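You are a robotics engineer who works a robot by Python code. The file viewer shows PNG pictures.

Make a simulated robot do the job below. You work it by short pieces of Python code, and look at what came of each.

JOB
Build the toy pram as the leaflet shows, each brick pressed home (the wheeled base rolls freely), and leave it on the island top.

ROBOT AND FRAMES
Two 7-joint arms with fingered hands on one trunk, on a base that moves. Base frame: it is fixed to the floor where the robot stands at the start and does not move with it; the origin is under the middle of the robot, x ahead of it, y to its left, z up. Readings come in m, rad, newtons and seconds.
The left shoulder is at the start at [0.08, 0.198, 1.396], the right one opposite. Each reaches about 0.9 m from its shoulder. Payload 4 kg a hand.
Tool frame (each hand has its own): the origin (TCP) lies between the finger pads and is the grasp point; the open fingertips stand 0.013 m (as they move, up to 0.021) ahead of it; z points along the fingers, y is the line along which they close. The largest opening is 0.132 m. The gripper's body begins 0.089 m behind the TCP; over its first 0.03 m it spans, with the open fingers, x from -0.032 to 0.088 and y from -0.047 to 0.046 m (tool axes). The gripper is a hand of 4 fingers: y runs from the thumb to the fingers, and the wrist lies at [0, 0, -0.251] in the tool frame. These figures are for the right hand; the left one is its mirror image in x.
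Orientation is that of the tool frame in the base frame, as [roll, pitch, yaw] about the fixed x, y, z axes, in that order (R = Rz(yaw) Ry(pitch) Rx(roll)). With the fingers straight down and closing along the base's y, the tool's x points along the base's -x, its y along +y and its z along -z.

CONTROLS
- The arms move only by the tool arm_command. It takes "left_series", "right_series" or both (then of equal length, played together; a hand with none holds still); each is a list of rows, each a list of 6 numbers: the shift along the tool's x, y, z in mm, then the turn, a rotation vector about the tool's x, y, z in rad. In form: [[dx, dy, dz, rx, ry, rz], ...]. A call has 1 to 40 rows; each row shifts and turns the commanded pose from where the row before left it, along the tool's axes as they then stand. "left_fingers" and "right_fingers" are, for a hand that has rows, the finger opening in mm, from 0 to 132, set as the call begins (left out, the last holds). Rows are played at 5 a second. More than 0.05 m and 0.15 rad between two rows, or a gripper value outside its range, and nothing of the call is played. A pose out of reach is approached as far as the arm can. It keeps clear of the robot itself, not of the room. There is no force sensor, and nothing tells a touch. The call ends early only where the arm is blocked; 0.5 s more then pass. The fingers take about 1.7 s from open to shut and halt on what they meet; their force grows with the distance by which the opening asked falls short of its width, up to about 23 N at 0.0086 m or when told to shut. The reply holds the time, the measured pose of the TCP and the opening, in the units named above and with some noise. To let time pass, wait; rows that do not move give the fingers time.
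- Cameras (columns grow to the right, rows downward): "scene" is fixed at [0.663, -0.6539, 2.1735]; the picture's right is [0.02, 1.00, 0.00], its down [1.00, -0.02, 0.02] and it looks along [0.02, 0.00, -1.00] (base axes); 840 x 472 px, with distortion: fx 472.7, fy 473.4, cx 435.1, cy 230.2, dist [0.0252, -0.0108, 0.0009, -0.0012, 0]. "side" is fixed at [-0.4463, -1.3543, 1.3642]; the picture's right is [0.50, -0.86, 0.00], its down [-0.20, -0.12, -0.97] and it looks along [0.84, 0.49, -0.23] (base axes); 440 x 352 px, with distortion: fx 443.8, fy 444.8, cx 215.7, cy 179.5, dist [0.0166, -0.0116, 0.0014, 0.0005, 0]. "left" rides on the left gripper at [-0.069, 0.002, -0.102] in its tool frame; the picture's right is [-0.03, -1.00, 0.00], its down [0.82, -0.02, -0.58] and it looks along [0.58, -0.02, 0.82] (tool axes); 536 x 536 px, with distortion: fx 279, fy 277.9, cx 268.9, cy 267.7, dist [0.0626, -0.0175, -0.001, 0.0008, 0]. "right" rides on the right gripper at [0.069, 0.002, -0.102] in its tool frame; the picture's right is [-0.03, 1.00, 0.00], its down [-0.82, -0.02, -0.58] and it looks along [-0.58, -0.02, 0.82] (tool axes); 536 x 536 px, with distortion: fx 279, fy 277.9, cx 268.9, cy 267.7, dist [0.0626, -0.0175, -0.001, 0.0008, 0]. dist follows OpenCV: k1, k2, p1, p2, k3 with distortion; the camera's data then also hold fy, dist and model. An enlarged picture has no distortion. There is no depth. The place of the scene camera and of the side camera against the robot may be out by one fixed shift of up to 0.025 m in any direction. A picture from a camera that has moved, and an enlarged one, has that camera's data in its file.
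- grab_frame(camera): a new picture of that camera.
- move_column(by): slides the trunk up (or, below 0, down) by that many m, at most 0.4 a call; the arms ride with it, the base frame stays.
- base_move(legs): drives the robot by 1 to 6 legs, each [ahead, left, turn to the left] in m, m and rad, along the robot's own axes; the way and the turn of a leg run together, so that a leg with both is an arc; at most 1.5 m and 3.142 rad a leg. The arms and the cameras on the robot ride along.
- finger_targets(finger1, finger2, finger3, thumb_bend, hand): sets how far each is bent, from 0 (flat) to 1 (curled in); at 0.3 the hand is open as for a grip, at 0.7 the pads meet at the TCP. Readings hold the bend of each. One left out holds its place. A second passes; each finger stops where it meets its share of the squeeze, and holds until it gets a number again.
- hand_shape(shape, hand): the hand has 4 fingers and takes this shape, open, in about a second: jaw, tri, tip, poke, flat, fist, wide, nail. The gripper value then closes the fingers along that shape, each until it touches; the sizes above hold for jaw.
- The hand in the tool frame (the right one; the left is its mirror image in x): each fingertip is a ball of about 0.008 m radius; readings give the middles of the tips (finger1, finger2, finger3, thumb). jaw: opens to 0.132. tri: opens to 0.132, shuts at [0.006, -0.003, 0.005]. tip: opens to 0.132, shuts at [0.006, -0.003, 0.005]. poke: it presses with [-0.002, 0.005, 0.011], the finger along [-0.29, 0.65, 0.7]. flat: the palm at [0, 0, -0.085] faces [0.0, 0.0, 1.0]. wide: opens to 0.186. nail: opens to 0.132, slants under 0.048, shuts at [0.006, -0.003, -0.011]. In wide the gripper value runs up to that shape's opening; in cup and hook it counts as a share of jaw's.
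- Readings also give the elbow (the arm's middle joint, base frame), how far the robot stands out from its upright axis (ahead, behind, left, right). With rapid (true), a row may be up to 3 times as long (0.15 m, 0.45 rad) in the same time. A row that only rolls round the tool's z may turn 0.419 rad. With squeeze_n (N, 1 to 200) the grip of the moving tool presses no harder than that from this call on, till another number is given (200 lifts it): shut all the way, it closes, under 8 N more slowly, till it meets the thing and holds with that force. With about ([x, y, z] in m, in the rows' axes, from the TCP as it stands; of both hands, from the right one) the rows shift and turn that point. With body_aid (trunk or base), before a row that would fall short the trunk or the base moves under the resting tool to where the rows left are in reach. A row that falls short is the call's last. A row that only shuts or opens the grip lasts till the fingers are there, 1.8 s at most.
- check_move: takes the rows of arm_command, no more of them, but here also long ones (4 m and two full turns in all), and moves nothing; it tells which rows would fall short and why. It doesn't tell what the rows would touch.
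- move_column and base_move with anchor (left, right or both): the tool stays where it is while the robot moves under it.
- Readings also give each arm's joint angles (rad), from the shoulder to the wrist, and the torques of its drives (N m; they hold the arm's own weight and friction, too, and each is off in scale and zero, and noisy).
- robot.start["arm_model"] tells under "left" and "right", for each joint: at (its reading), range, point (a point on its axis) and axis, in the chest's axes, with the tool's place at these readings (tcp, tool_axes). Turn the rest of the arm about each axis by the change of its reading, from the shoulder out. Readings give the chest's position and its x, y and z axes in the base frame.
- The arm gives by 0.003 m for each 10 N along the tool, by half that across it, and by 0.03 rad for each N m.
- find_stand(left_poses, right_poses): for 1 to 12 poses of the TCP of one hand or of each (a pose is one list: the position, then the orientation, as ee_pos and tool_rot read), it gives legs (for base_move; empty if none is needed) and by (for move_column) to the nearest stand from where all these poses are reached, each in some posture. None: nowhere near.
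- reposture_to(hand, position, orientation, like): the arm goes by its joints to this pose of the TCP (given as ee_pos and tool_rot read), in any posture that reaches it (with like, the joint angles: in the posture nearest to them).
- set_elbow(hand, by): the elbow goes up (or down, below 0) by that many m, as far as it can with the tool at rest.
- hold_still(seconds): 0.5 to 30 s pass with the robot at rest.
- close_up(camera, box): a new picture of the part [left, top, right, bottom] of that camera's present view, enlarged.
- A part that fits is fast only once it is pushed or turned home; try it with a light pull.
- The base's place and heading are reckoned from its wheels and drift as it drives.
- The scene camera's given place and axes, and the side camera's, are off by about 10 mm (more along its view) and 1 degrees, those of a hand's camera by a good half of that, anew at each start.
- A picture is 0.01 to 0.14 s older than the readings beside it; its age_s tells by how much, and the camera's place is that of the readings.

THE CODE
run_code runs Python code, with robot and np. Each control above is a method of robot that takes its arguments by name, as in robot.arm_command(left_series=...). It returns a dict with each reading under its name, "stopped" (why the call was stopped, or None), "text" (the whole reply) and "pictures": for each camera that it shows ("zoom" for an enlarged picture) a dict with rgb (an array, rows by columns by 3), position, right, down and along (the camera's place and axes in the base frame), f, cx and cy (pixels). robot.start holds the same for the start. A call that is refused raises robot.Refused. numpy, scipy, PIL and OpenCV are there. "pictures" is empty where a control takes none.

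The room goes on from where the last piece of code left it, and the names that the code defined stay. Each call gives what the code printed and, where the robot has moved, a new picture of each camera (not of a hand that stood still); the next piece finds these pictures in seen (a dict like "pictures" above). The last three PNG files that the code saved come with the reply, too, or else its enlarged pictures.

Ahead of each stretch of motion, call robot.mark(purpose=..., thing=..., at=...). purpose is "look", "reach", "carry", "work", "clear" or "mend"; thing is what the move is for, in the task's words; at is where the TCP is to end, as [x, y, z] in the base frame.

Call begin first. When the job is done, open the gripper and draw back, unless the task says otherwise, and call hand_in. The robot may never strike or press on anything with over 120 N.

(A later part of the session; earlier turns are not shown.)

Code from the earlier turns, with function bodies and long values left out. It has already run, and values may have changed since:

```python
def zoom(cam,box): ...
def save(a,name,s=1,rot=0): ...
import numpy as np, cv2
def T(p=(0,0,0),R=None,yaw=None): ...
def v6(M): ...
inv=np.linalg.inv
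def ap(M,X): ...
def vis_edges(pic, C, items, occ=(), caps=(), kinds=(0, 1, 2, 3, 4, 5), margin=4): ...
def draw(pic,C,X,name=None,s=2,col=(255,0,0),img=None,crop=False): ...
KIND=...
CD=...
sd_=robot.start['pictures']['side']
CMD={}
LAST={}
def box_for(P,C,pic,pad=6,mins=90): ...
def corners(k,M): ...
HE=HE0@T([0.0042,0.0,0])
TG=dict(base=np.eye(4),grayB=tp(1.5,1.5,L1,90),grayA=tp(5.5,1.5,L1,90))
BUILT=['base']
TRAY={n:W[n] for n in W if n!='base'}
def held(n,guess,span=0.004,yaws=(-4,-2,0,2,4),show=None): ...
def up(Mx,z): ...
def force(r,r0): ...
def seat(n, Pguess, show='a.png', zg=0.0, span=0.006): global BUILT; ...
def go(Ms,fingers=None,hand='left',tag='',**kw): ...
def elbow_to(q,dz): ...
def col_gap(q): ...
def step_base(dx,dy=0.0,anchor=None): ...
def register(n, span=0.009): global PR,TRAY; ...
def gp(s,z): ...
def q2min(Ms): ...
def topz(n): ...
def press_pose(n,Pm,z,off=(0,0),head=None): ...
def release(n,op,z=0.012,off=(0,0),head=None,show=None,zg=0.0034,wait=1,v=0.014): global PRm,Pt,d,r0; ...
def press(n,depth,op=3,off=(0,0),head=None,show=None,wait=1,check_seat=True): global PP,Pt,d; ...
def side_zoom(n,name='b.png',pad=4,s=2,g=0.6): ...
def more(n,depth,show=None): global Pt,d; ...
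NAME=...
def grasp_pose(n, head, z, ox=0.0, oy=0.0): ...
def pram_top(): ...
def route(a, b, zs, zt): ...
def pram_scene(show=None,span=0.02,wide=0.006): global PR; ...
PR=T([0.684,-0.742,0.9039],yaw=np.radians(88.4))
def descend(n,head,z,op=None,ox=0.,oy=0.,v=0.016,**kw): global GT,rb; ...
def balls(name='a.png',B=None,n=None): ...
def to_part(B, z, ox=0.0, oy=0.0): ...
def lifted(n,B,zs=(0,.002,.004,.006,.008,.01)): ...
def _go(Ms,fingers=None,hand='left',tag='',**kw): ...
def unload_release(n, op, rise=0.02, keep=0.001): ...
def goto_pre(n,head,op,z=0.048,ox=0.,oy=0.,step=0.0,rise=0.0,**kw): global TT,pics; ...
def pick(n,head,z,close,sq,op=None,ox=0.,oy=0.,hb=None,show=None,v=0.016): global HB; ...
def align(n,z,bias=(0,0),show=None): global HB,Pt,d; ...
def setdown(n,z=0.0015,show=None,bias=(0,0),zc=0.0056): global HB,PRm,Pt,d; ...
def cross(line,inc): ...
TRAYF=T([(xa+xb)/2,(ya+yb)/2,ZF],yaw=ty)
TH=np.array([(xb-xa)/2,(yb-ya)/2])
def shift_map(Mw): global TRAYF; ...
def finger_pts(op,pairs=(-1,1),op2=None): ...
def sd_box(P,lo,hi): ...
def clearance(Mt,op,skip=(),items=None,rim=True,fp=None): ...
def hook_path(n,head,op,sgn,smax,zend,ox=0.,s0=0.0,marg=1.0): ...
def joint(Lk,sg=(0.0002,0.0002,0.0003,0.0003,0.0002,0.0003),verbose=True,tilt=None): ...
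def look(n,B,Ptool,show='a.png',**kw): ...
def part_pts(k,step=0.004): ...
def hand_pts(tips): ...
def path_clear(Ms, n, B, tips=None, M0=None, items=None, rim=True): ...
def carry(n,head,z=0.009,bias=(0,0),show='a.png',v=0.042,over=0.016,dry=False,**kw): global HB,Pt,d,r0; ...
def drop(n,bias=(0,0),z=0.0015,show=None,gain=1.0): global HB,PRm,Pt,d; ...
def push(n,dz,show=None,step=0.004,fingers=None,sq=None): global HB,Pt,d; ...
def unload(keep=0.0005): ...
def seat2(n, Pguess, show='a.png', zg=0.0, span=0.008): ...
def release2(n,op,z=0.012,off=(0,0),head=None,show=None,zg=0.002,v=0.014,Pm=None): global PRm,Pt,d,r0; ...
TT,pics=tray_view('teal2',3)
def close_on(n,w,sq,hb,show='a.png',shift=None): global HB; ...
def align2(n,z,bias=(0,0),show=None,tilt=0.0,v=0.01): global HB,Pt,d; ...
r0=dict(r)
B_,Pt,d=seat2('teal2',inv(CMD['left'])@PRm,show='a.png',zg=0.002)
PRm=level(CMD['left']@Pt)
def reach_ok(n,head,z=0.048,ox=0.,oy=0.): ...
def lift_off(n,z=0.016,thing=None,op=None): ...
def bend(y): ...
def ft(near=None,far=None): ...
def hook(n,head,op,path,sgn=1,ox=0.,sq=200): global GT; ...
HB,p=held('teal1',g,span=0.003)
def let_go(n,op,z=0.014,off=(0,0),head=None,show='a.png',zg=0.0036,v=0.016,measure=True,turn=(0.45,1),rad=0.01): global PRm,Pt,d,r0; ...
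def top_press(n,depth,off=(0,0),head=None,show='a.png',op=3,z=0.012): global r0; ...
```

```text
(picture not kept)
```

```python
r=let_go('pink',64,z=0.013,show=None)
assert d[2]<0.0042 and np.hypot(*d[:2])<0.0007
r=top_press('pink',0.027);side_zoom('pink')
```

```text
open rows 1 t 247.9 err [-2.6 -2.2  2.7] open 65.1 
rise rows 2 t 248.8 err [-3.8 -2.4  2.8] open 64.6 
 coarse 0.59
seat pink pram 0.48/1813 part 0.67 0.25/932 off mm [ 0.03 -0.05  4.04] mrad [-0.8  2.4  1.5]
 rolled [-1.2  0.1 -0.7 -0.3 -0.8 -0.8]
close rows 5 t 252.2 err [-1.7 -2.9  3.2] open 3.5 
[[-0.0179, 0.0091, 0.0044], [0.0189, 0.0088, 0.0047], [0.0182, -0.0088, 0.0046], [-0.0192, -0.01, 0.0048]]
press rows 11 t 254.8 err [ 2.3 -7.3 31.3] open 7.0 
 F 52.4 [[-0.0184, 0.0055, 0.0028], [0.0178, 0.0065, 0.0035], [0.0182, -0.0054, 0.0012], [-0.0198, -0.0046, 0.0024]]
seat pink pram 0.41/765 part 0.49 0.47/278 off mm [-0.09  0.04  1.73] mrad [44.6  6.1  2. ]
 give/roll [  0.7   8.2 -27.3  34.8 -12.3   1.2]
at 255 s; pictures: scene, left, side, a.png, b.png
```

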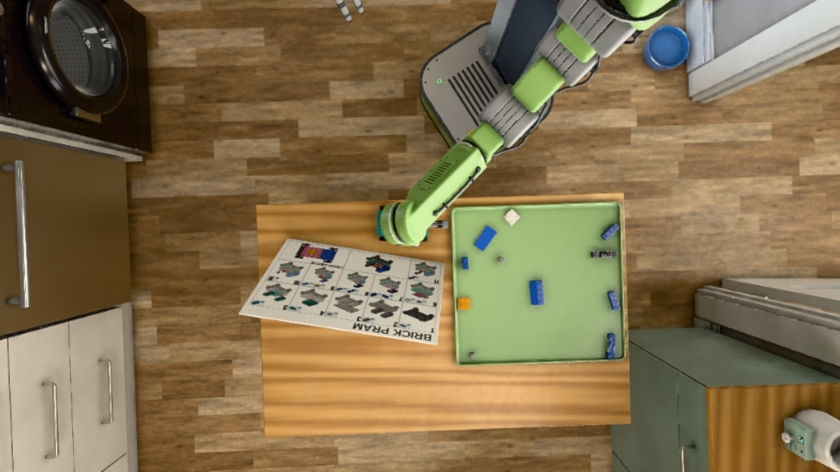

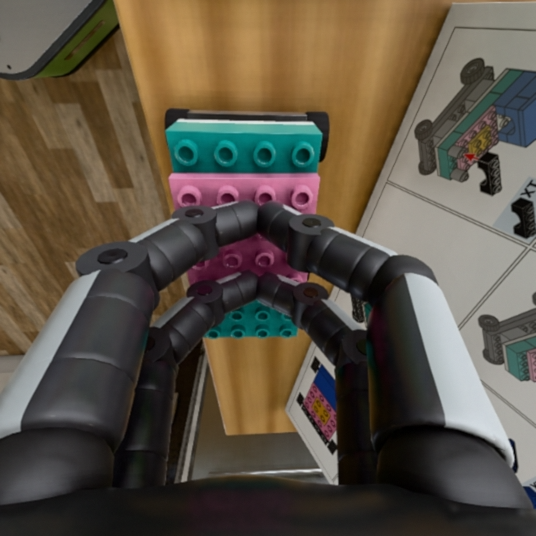

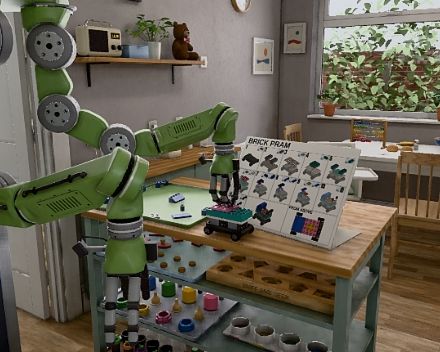

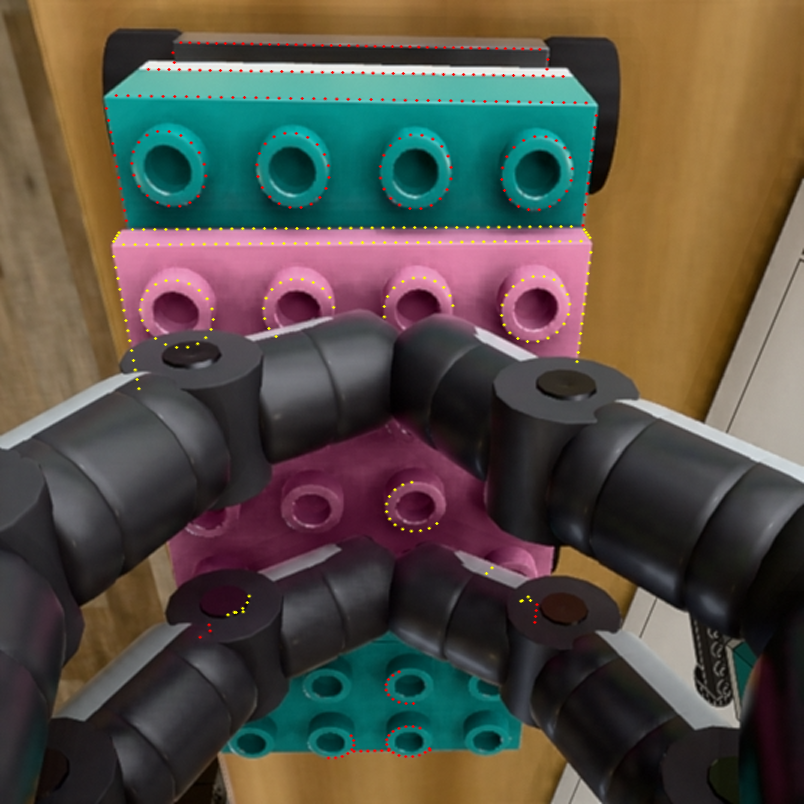

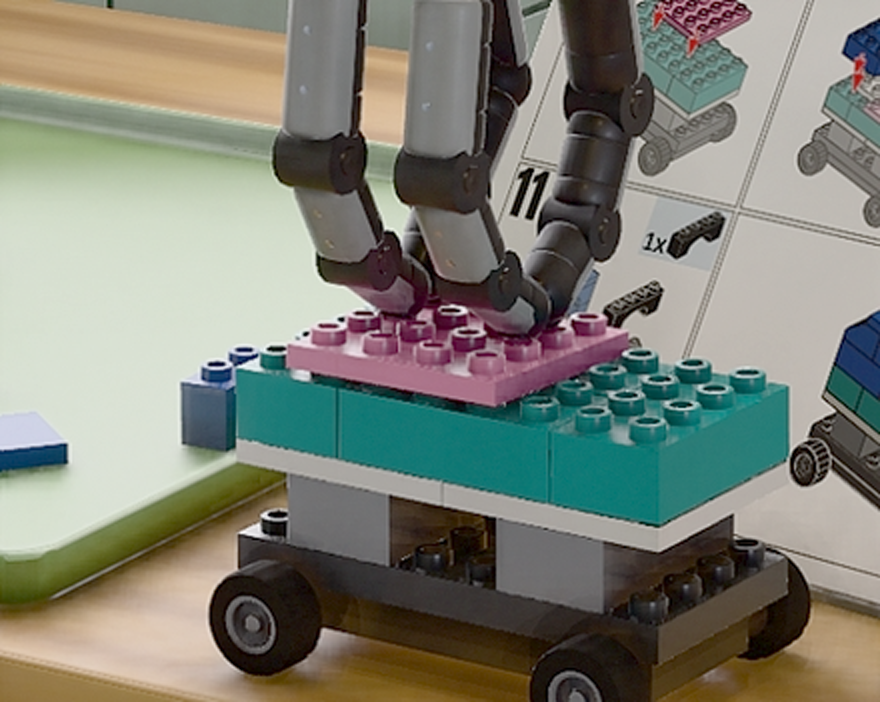

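```python
Cp=CMD['left'].copy();vv=PRm[:3,1]
r=go([T(vv*0.003+[0,0,-0.002])@Cp,T(vv*0.005+[0,0,-0.005])@Cp,T(vv*0.006+[0,0,-0.008])@Cp],tag='press more');print(force(r,r0),r['left_fingertips'])
B_,Pt,d=seat('pink',Pt,show='a.png');print(' give/roll',np.round(v6(inv(PRm)@CMD['left']@Pt)*1000,1));side_zoom('pink')
```

```text
press more rows 3 t 255.9 err [ 7.1 -8.8 36.8] open 8.8 
66.8 [[-0.0191, 0.0052, 0.0031], [0.0178, 0.0065, 0.0035], [0.0186, -0.0039, 0.0009], [-0.0188, -0.0056, 0.0012]]
seat pink pram 0.43/743 part 0.50 0.25/302 off mm [-0.16  0.05  0.7 ] mrad [ 0.7 17.4  1.1]
 give/roll [  0.7  14.8 -32.9  49.9  -7.7   4.2]
at 256 s; pictures: scene, side, a.png, b.png
```

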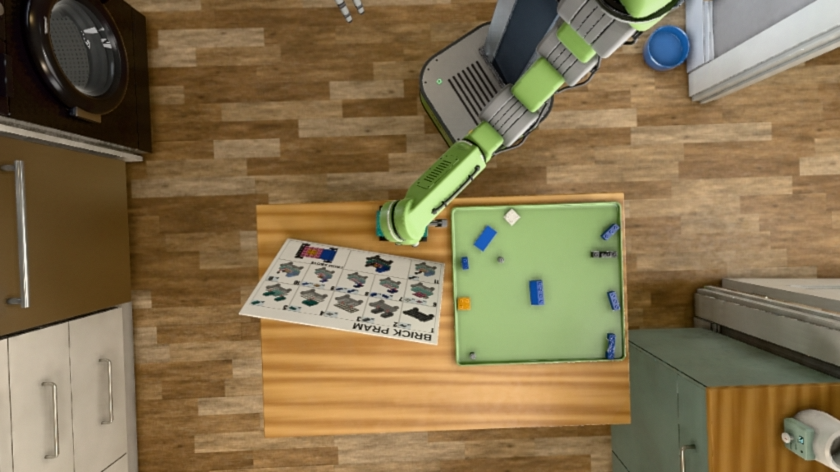

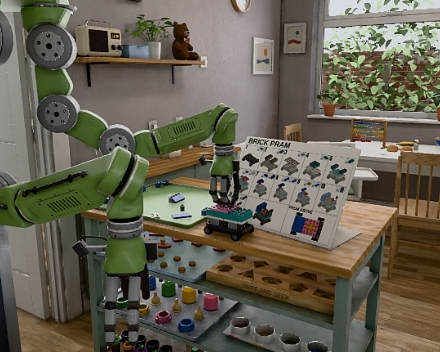

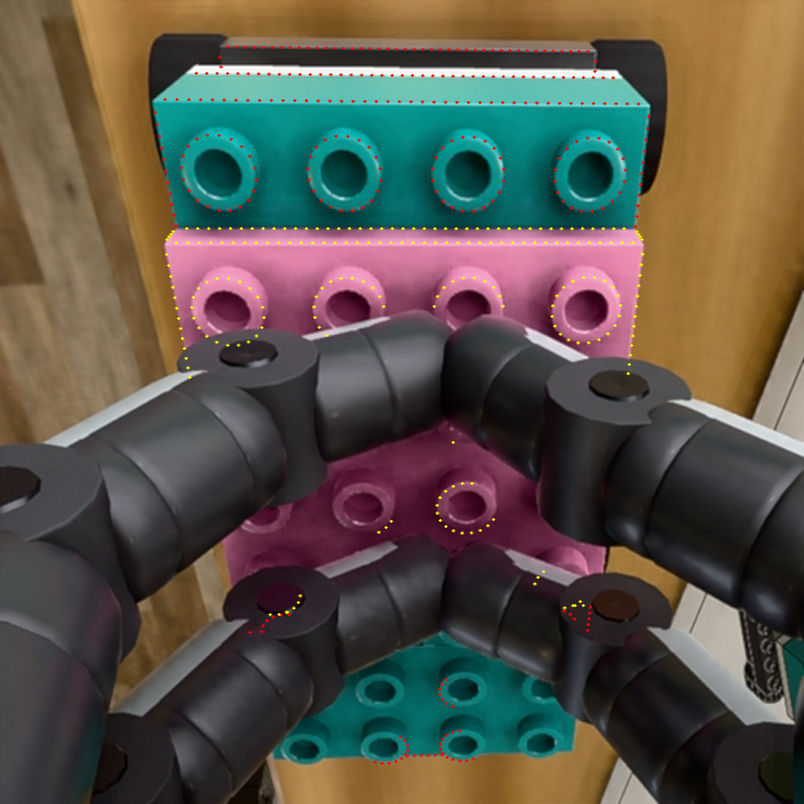

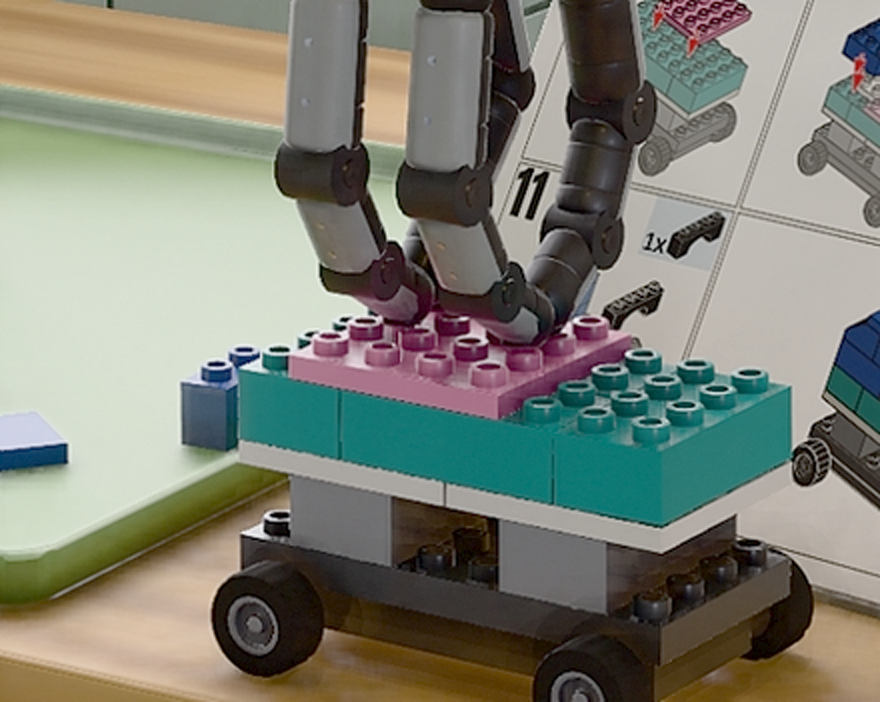

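```python
Pn=PR.copy()
a=zoom('side',box_for(corners(KIND['pink'],PR@TG['pink']),CD,sd_,pad=2,mins=40));print(a['rgb'].shape,a['f'])
save((255*(a['rgb']/255.)**0.6).astype(np.uint8),'a.png',3)
```

```text
(351, 440, 3) 2638.0
at 256 s; pictures: a.png
```

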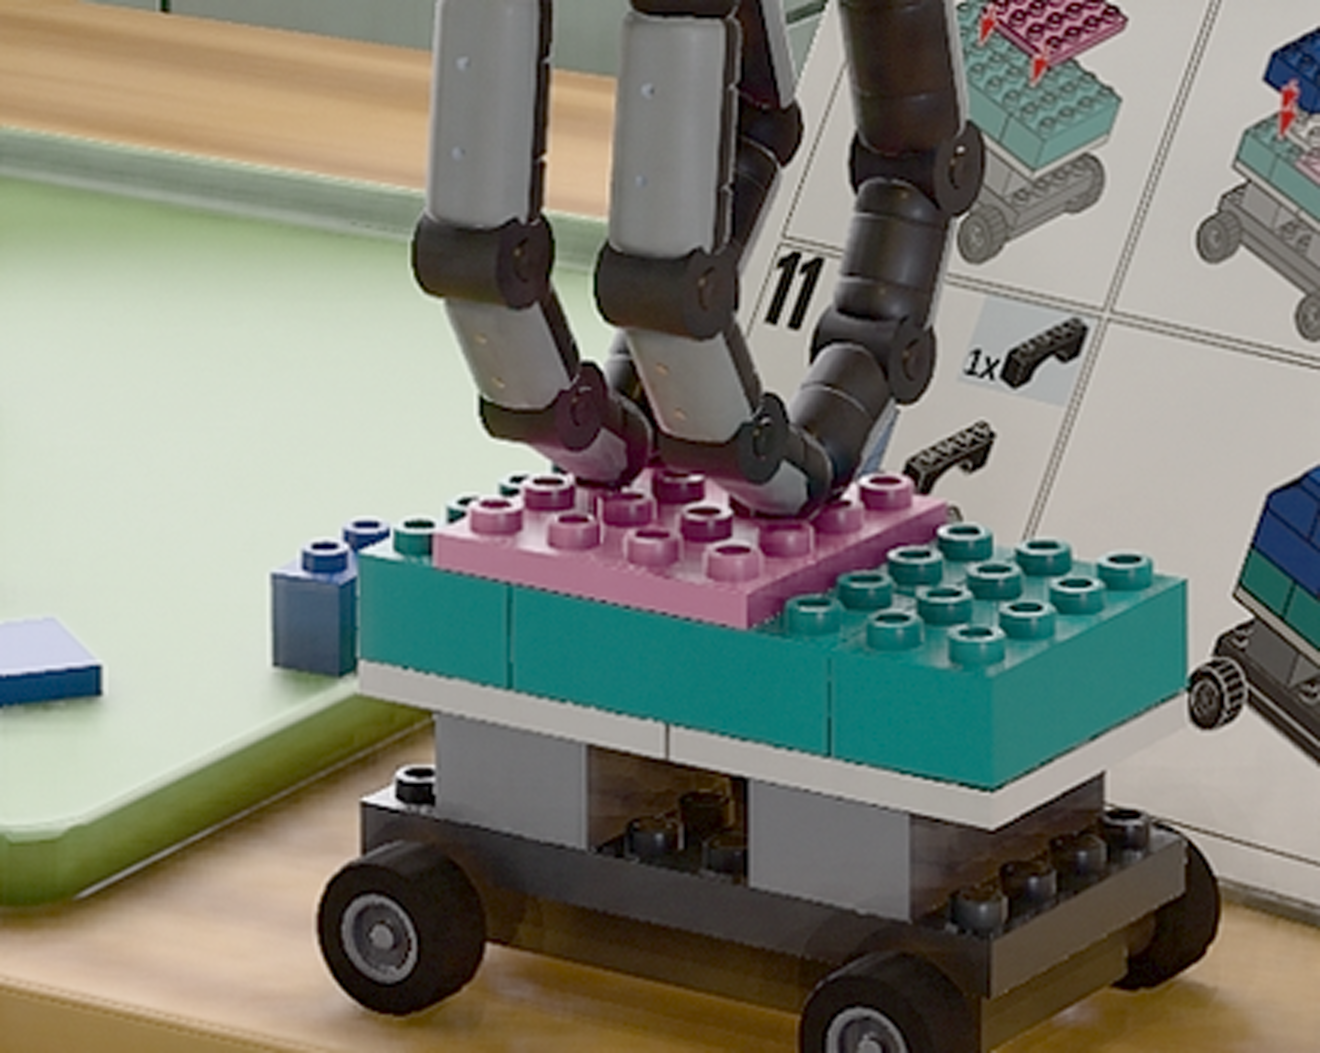

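```python
for head,ox in((131,-0.018),(221,-0.018),(41,0.018)):
    print(head,ox,[clearance(grasp_pose('white22',head,0.0158,ox),op,['white22','pink']) for op in(0.034,0.038)],reach_ok('white22',head,ox=ox)[:3])
robot.mark(purpose='clear',thing=NAME['pink'],at=[float(v) for v in PP(0.016)[:3,3]])
r=go([T(vv*0.003)@PP(-0.026),PP(-0.016),PP(-0.006),PP(0.003),PP(0.016)],tag='lift off');BUILT.append('pink');TRAY.pop('pink')
B_,Pt,d=seat2('pink',inv(CMD['left'])@PRm,show='a.png',span=0.006);print(' rolled',np.round(v6(inv(PRm)@CMD['left']@Pt)*1000,1))
```

```text
131 -0.018 [{'rim': -0.5}, {'rim': -1.7}] (10, np.float64(-0.45), array([ 0.78, -0.44,  0.96,  1.4 ,  2.16,  2.49,  0.01]))
221 -0.018 [{'rim': 1.1}, {'rim': -0.1}] (21, np.float64(-0.27), array([ 0.86, -0.25,  0.58,  1.69,  1.96,  2.74,  1.3 ]))
41 0.018 [{'rim': 1.1}, {'rim': -0.1}] (10, np.float64(-0.64), array([ 0.86, -0.63,  1.29,  1.14,  2.31,  2.28, -1.49]))
lift off rows 5 t 258.2 err [-2.8 -2.   2. ] open 2.4 
 coarse 0.56
seat pink pram 0.43/873 part 0.61 0.38/374 off mm [-0.08  0.05  0.23] mrad [0.3 2.6 1.6]
 rolled [-2.9  0.5  0.1 -0.3 -0.8  0.6]
at 258 s; pictures: scene, left, side, a.png
```

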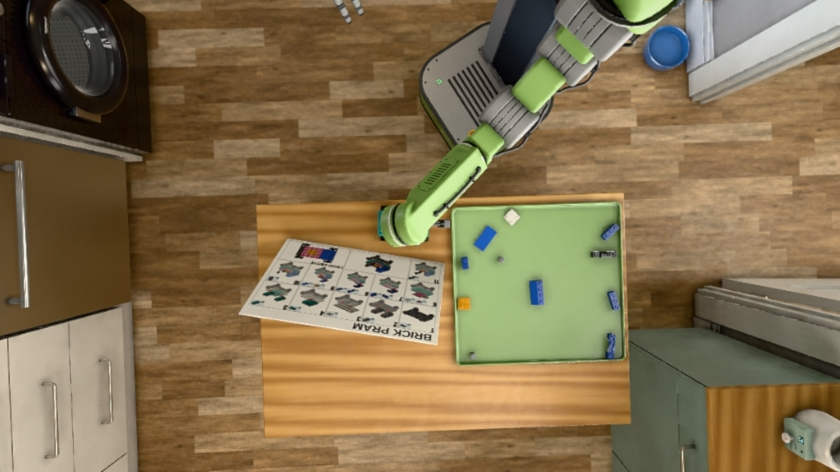

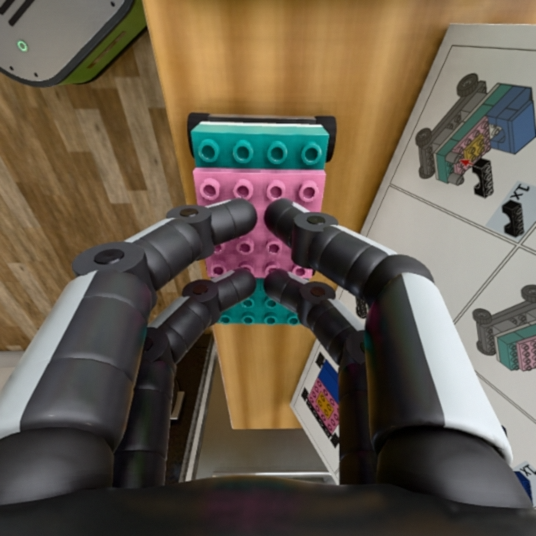

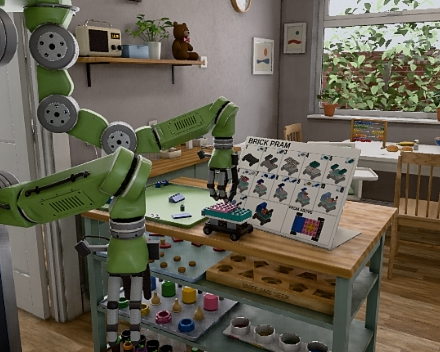

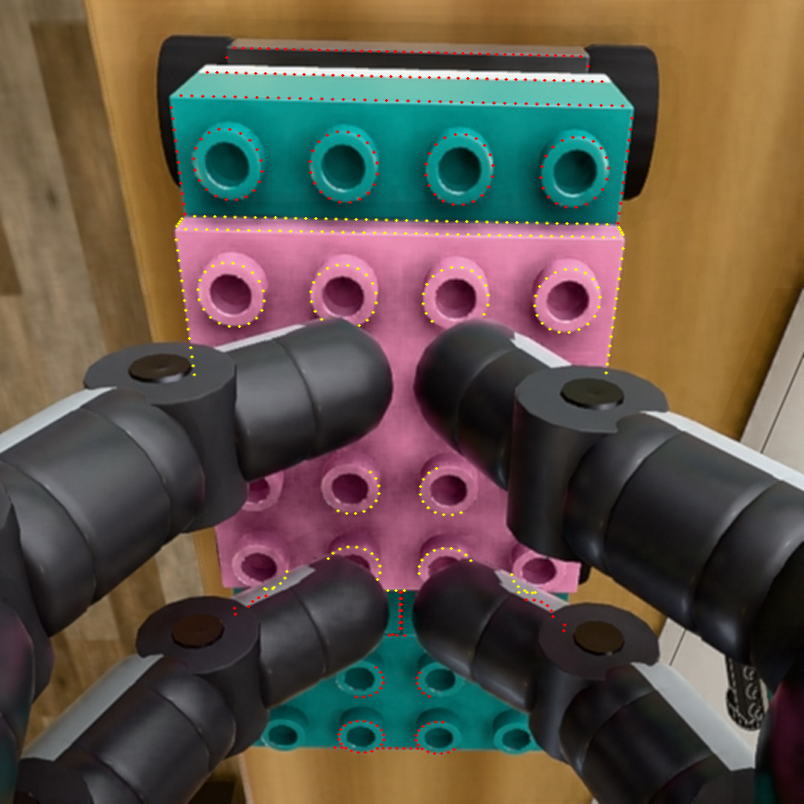

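```python
r=goto_pre('white22',131,32,ox=-0.018)
for sgn in(1,-1): print(hook_path('white22',131,0.032,sgn,0.003,0.0158,ox=-0.018,s0=0.0,marg=0.6))
f=robot.grab_frame(camera='left')['pictures']['left'];C=TT@HE
p=zoom('left',box_for(corners(KIND['white22'],TRAY['white22']),C,f,pad=50))
X,Tn,K=vis_edges(p,C,[(KIND['white22'],TRAY['white22'])],kinds=(0,2,3,4));img=draw(p,C,X,None,2)
Xr=ap(TRAYF,np.array([[s*(TH[0]-w),y,z] for s in(-1,1) for w,z in((0,.011),(0.0038,.011),(0.0038,0)) for y in np.arange(-TH[1],TH[1],0.002)]+[[x,s*(TH[1]-w),z] for s in(-1,1) for w,z in((0,.011),(0.0038,.011),(0.0038,0)) for x in np.arange(-TH[0],TH[0],0.002)]))
Xv=Xr[ap(inv(C),Xr)[:,2]>0.05];draw(p,C,Xv,'a.png',2,(255,255,0),img)
```

```text
rows 10 leaflet 0.082 q2 -0.47 heading 130.8
pre white22 rows 10 t 260.8 err [-2.2 -1.8  1.6] open 31.3 
tray view ['white22', 'tile', 'blue2', 'yellow'] score 0.76 fit 0.68 true-cmd [-1.8 -1.2  0.7] [ 2.4 -0.2  0.6] part moved [-0.   0.   0.8]
[(np.float64(0.0), np.float64(0.0168), {'rim': 0.6}), (np.float64(0.0008), np.float64(0.0213), {'rim': 0.6}), (np.float64(0.0015), np.float64(0.0218), {'rim': 0.6}), (np.float64(0.0023), np.float64(0.0223), {'rim': 0.8}), (np.float64(0.003), np.float64(0.0223), {'rim': 0.8})]
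[(np.float64(0.0), np.float64(0.0168), {'rim': 0.6}), (np.float64(0.0008), np.float64(0.0158), {'rim': 0.6}), (np.float64(0.0015), np.float64(0.0158), {'rim': 1.1}), (np.float64(0.0023), np.float64(0.0158), {'rim': 1.5}), (np.float64(0.003), np.float64(0.0158), {'rim': 1.9})]
at 261 s; pictures: scene, left, side, n.png, a.png
```

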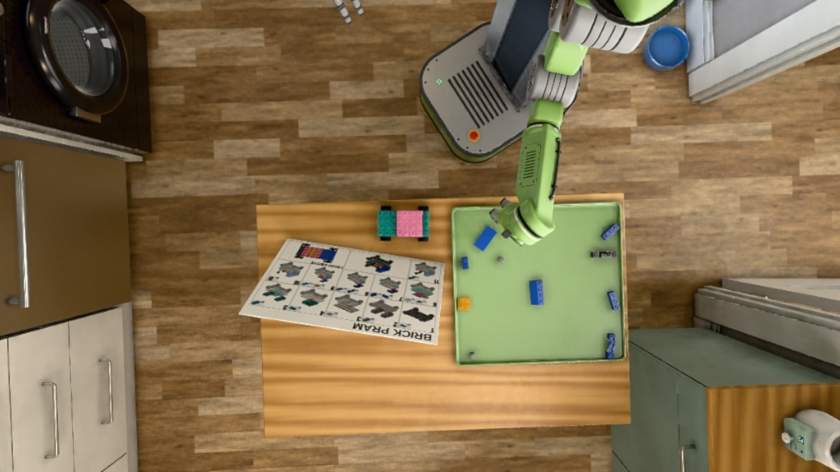

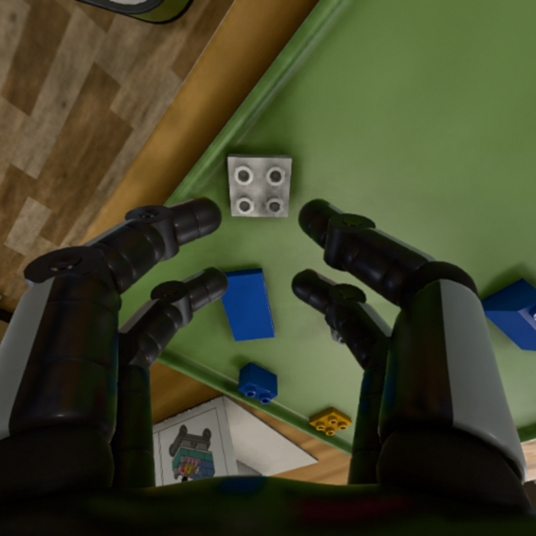

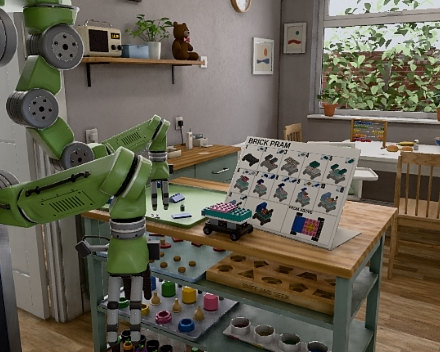

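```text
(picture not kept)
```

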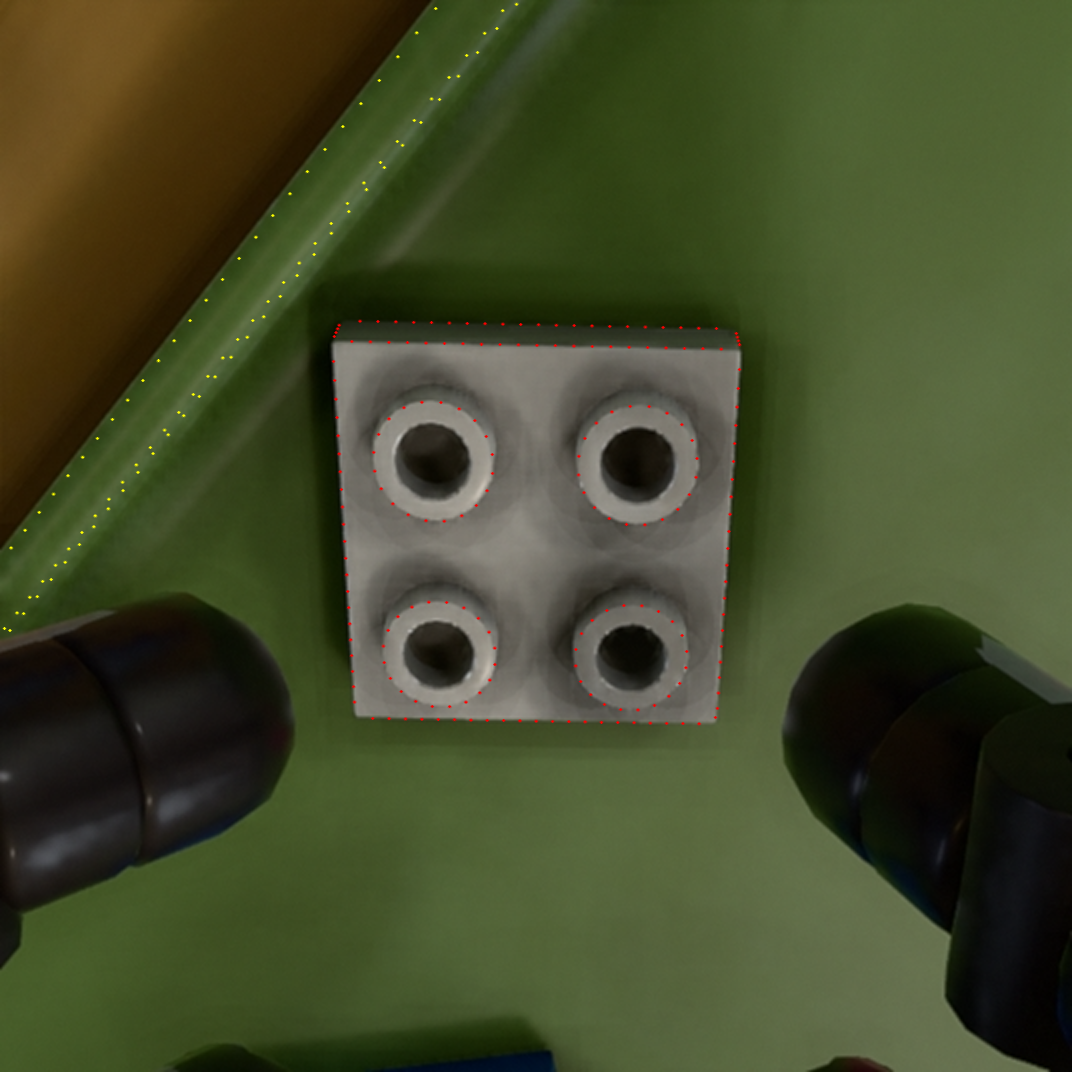

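```python
r=pick('white22',131,0.013,5,14,ox=-0.018,oy=0.0012,hb=0.0172,show='a.png')
```

```text
down rows 5 t 262.1 err [-2.3 -2.3  5.9] open 31.7 
grip 5 rows 1 t 262.9 err [-2.3 -2.4  6.3] open 19.5 
 F 7.2 7.0 [[-0.0191, 0.0217, 0.0046], [0.018, 0.0115, 0.0039], [0.0175, -0.0117, 0.0038], [-0.0178, -0.0199, 0.0056]]
held white22 score 0.65 fit 0.43 N 266 pos [-18.4   1.2  17.2] vs guess [ 0.   0.4  0.  -4.6  1.9  5.9]
at 263 s; pictures: scene, left, side, a.png
```

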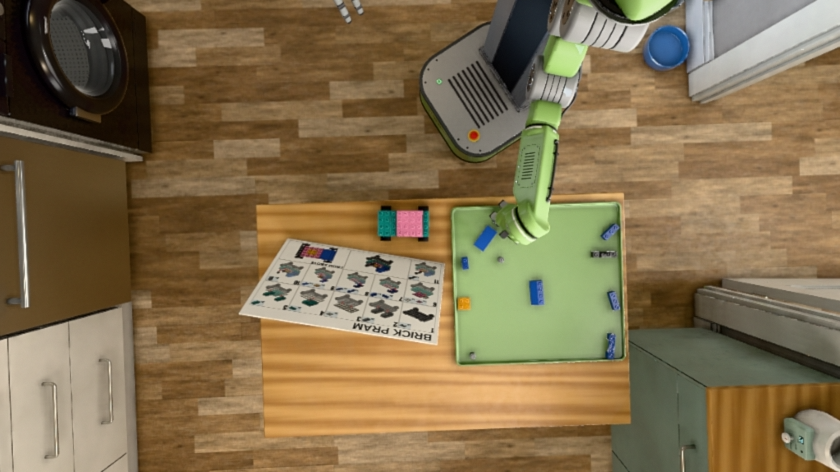

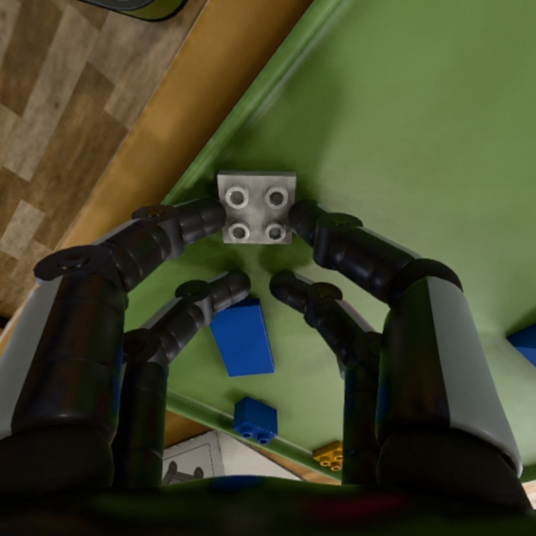

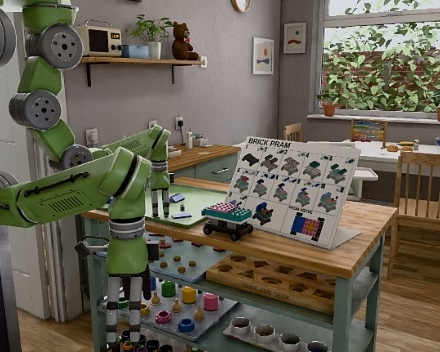

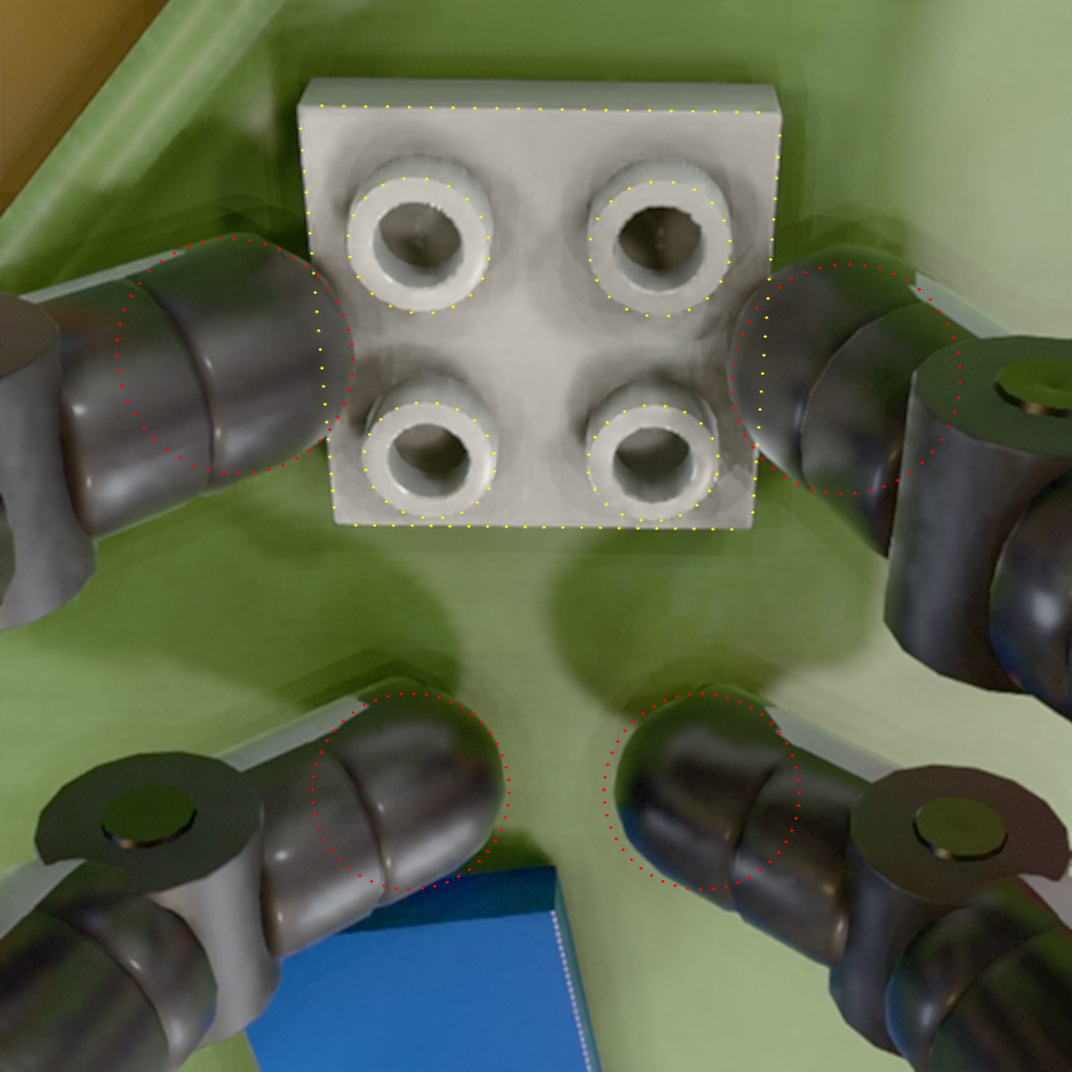

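```python
rp=dict(LAST);r=go([up(CMD['left'],0.0018)]*3,fingers=0,tag='close more',squeeze_n=20);print(force(r,rp),r['left_fingertips'],r['left_bend'])
HB,p=held('white22',HB,span=0.003);balls('a.png',HB,'white22')
```

```text
close more rows 3 t 263.6 err [-2.3 -2.5  4.2] open 24.0 
-2.2 [[-0.0191, 0.0217, 0.0046], [0.0178, 0.0113, 0.0015], [0.0183, -0.0125, 0.0032], [-0.0185, -0.0192, 0.0052]] [0.62, 0.69, 0.68, 0.62]
held white22 score 0.65 fit 0.43 N 268 pos [-18.5   0.9  16.6] vs guess [ 0.2  0.   0.6  0.2 -4.6  1.9]
at 264 s; pictures: scene, left, side, a.png
```

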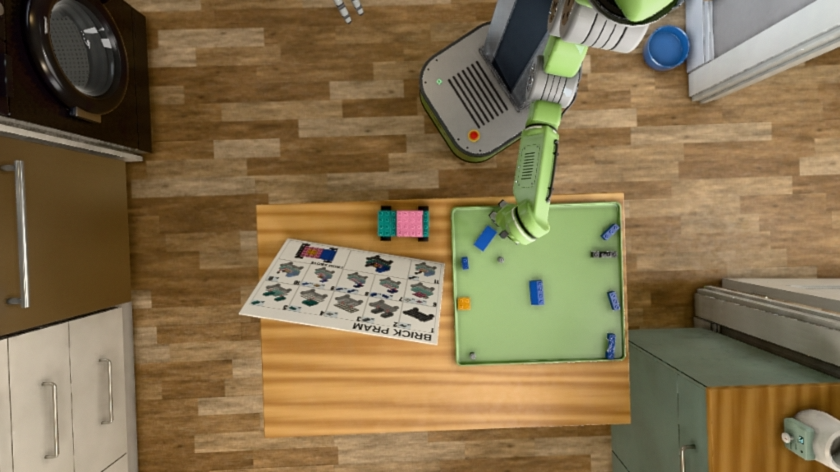

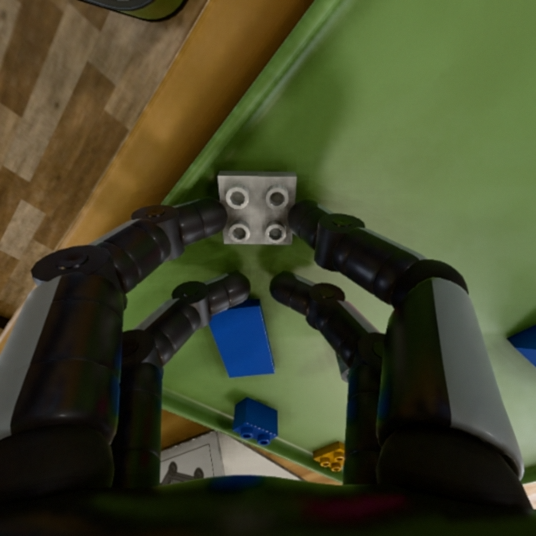

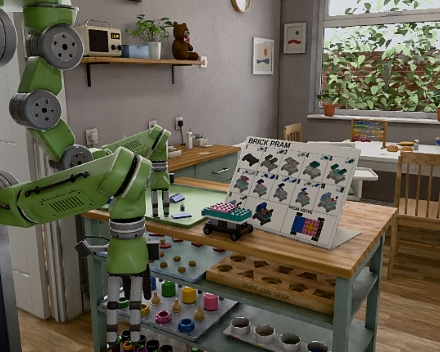

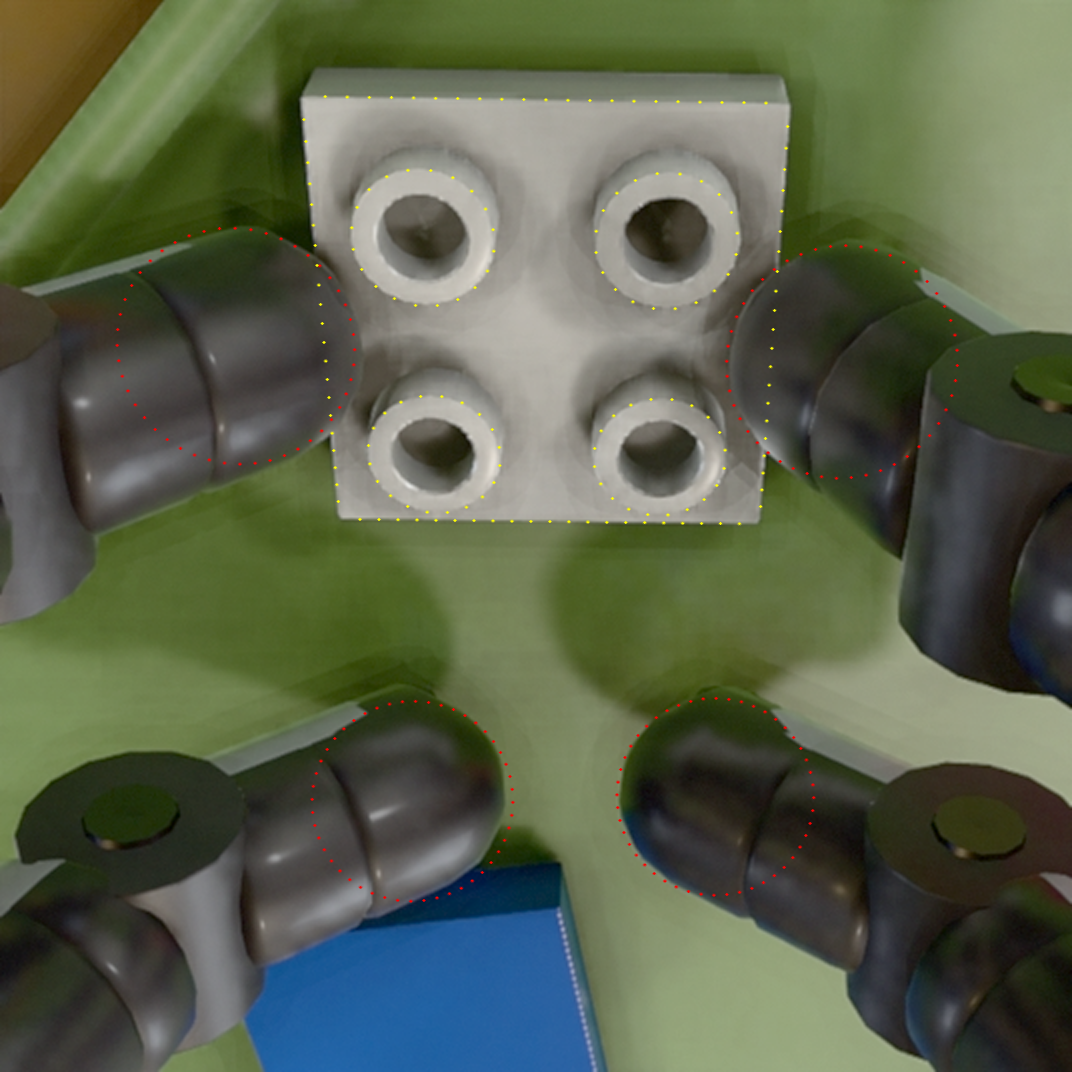

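```python
rp=dict(LAST);r=ft(near=0.012);print(force(r,rp))
HB,p=held('white22',HB,span=0.004);balls('a.png',HB,'white22')
```

```text
ft None 264.5 [0.6, 0.69, 0.68, 0.67] [[-0.0181, 0.0229, 0.0071], [0.0178, 0.0113, 0.0015], [0.0183, -0.0125, 0.0032], [-0.0175, -0.0173, 0.0075]]
5.4
held white22 score 0.63 fit 0.42 N 259 pos [-18.6   2.6  18.8] vs guess [-1.6  0.2 -2.2  0.9  7.3 -0.2]
at 265 s; pictures: scene, side, a.png
```

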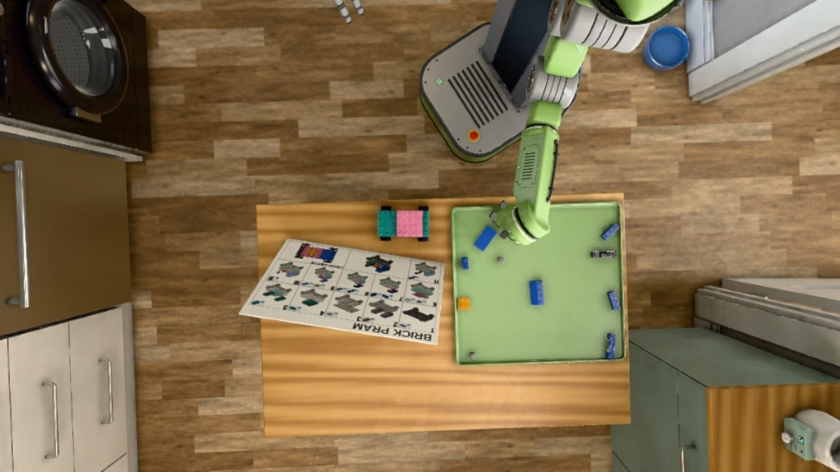

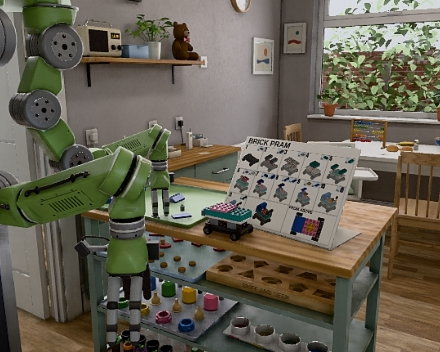

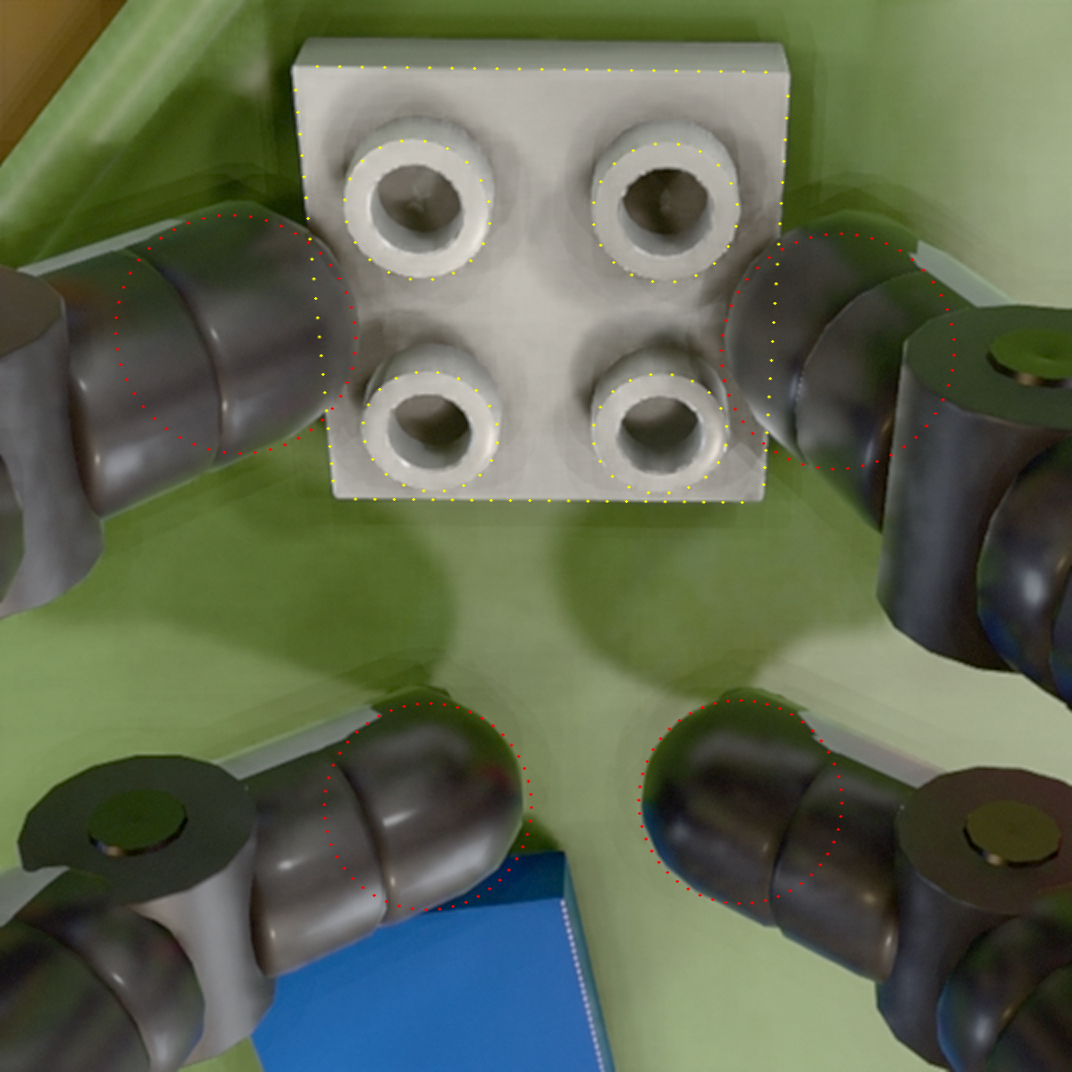

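```python
rp=dict(LAST);Cp=CMD['left'].copy();r=go([up(Cp,0.002),up(Cp,0.004),up(Cp,0.004)],tag='ease');print(force(r,rp),r['left_fingertips'],r['left_bend'])
g=HB.copy();g[1,3]=(r['left_fingertips'][0][1]+r['left_fingertips'][3][1])/2;HB,p=held('white22',g,span=0.004);balls('a.png',HB,'white22')
```

```text
ease rows 3 t 265.6 err [-2.  -2.3  6. ] open 15.7 
-1.9 [[-0.018, 0.0184, 0.0071], [0.0178, 0.0113, 0.0015], [0.0183, -0.0125, 0.0032], [-0.0184, -0.0123, 0.007]] [0.63, 0.69, 0.68, 0.69]
held white22 score 0.53 fit 0.38 N 211 pos [-18.3   1.1  22.1] vs guess [  1.9  -0.3  -3.4   0.1 -11.7   1.7]
at 266 s; pictures: scene, left, side, a.png
```

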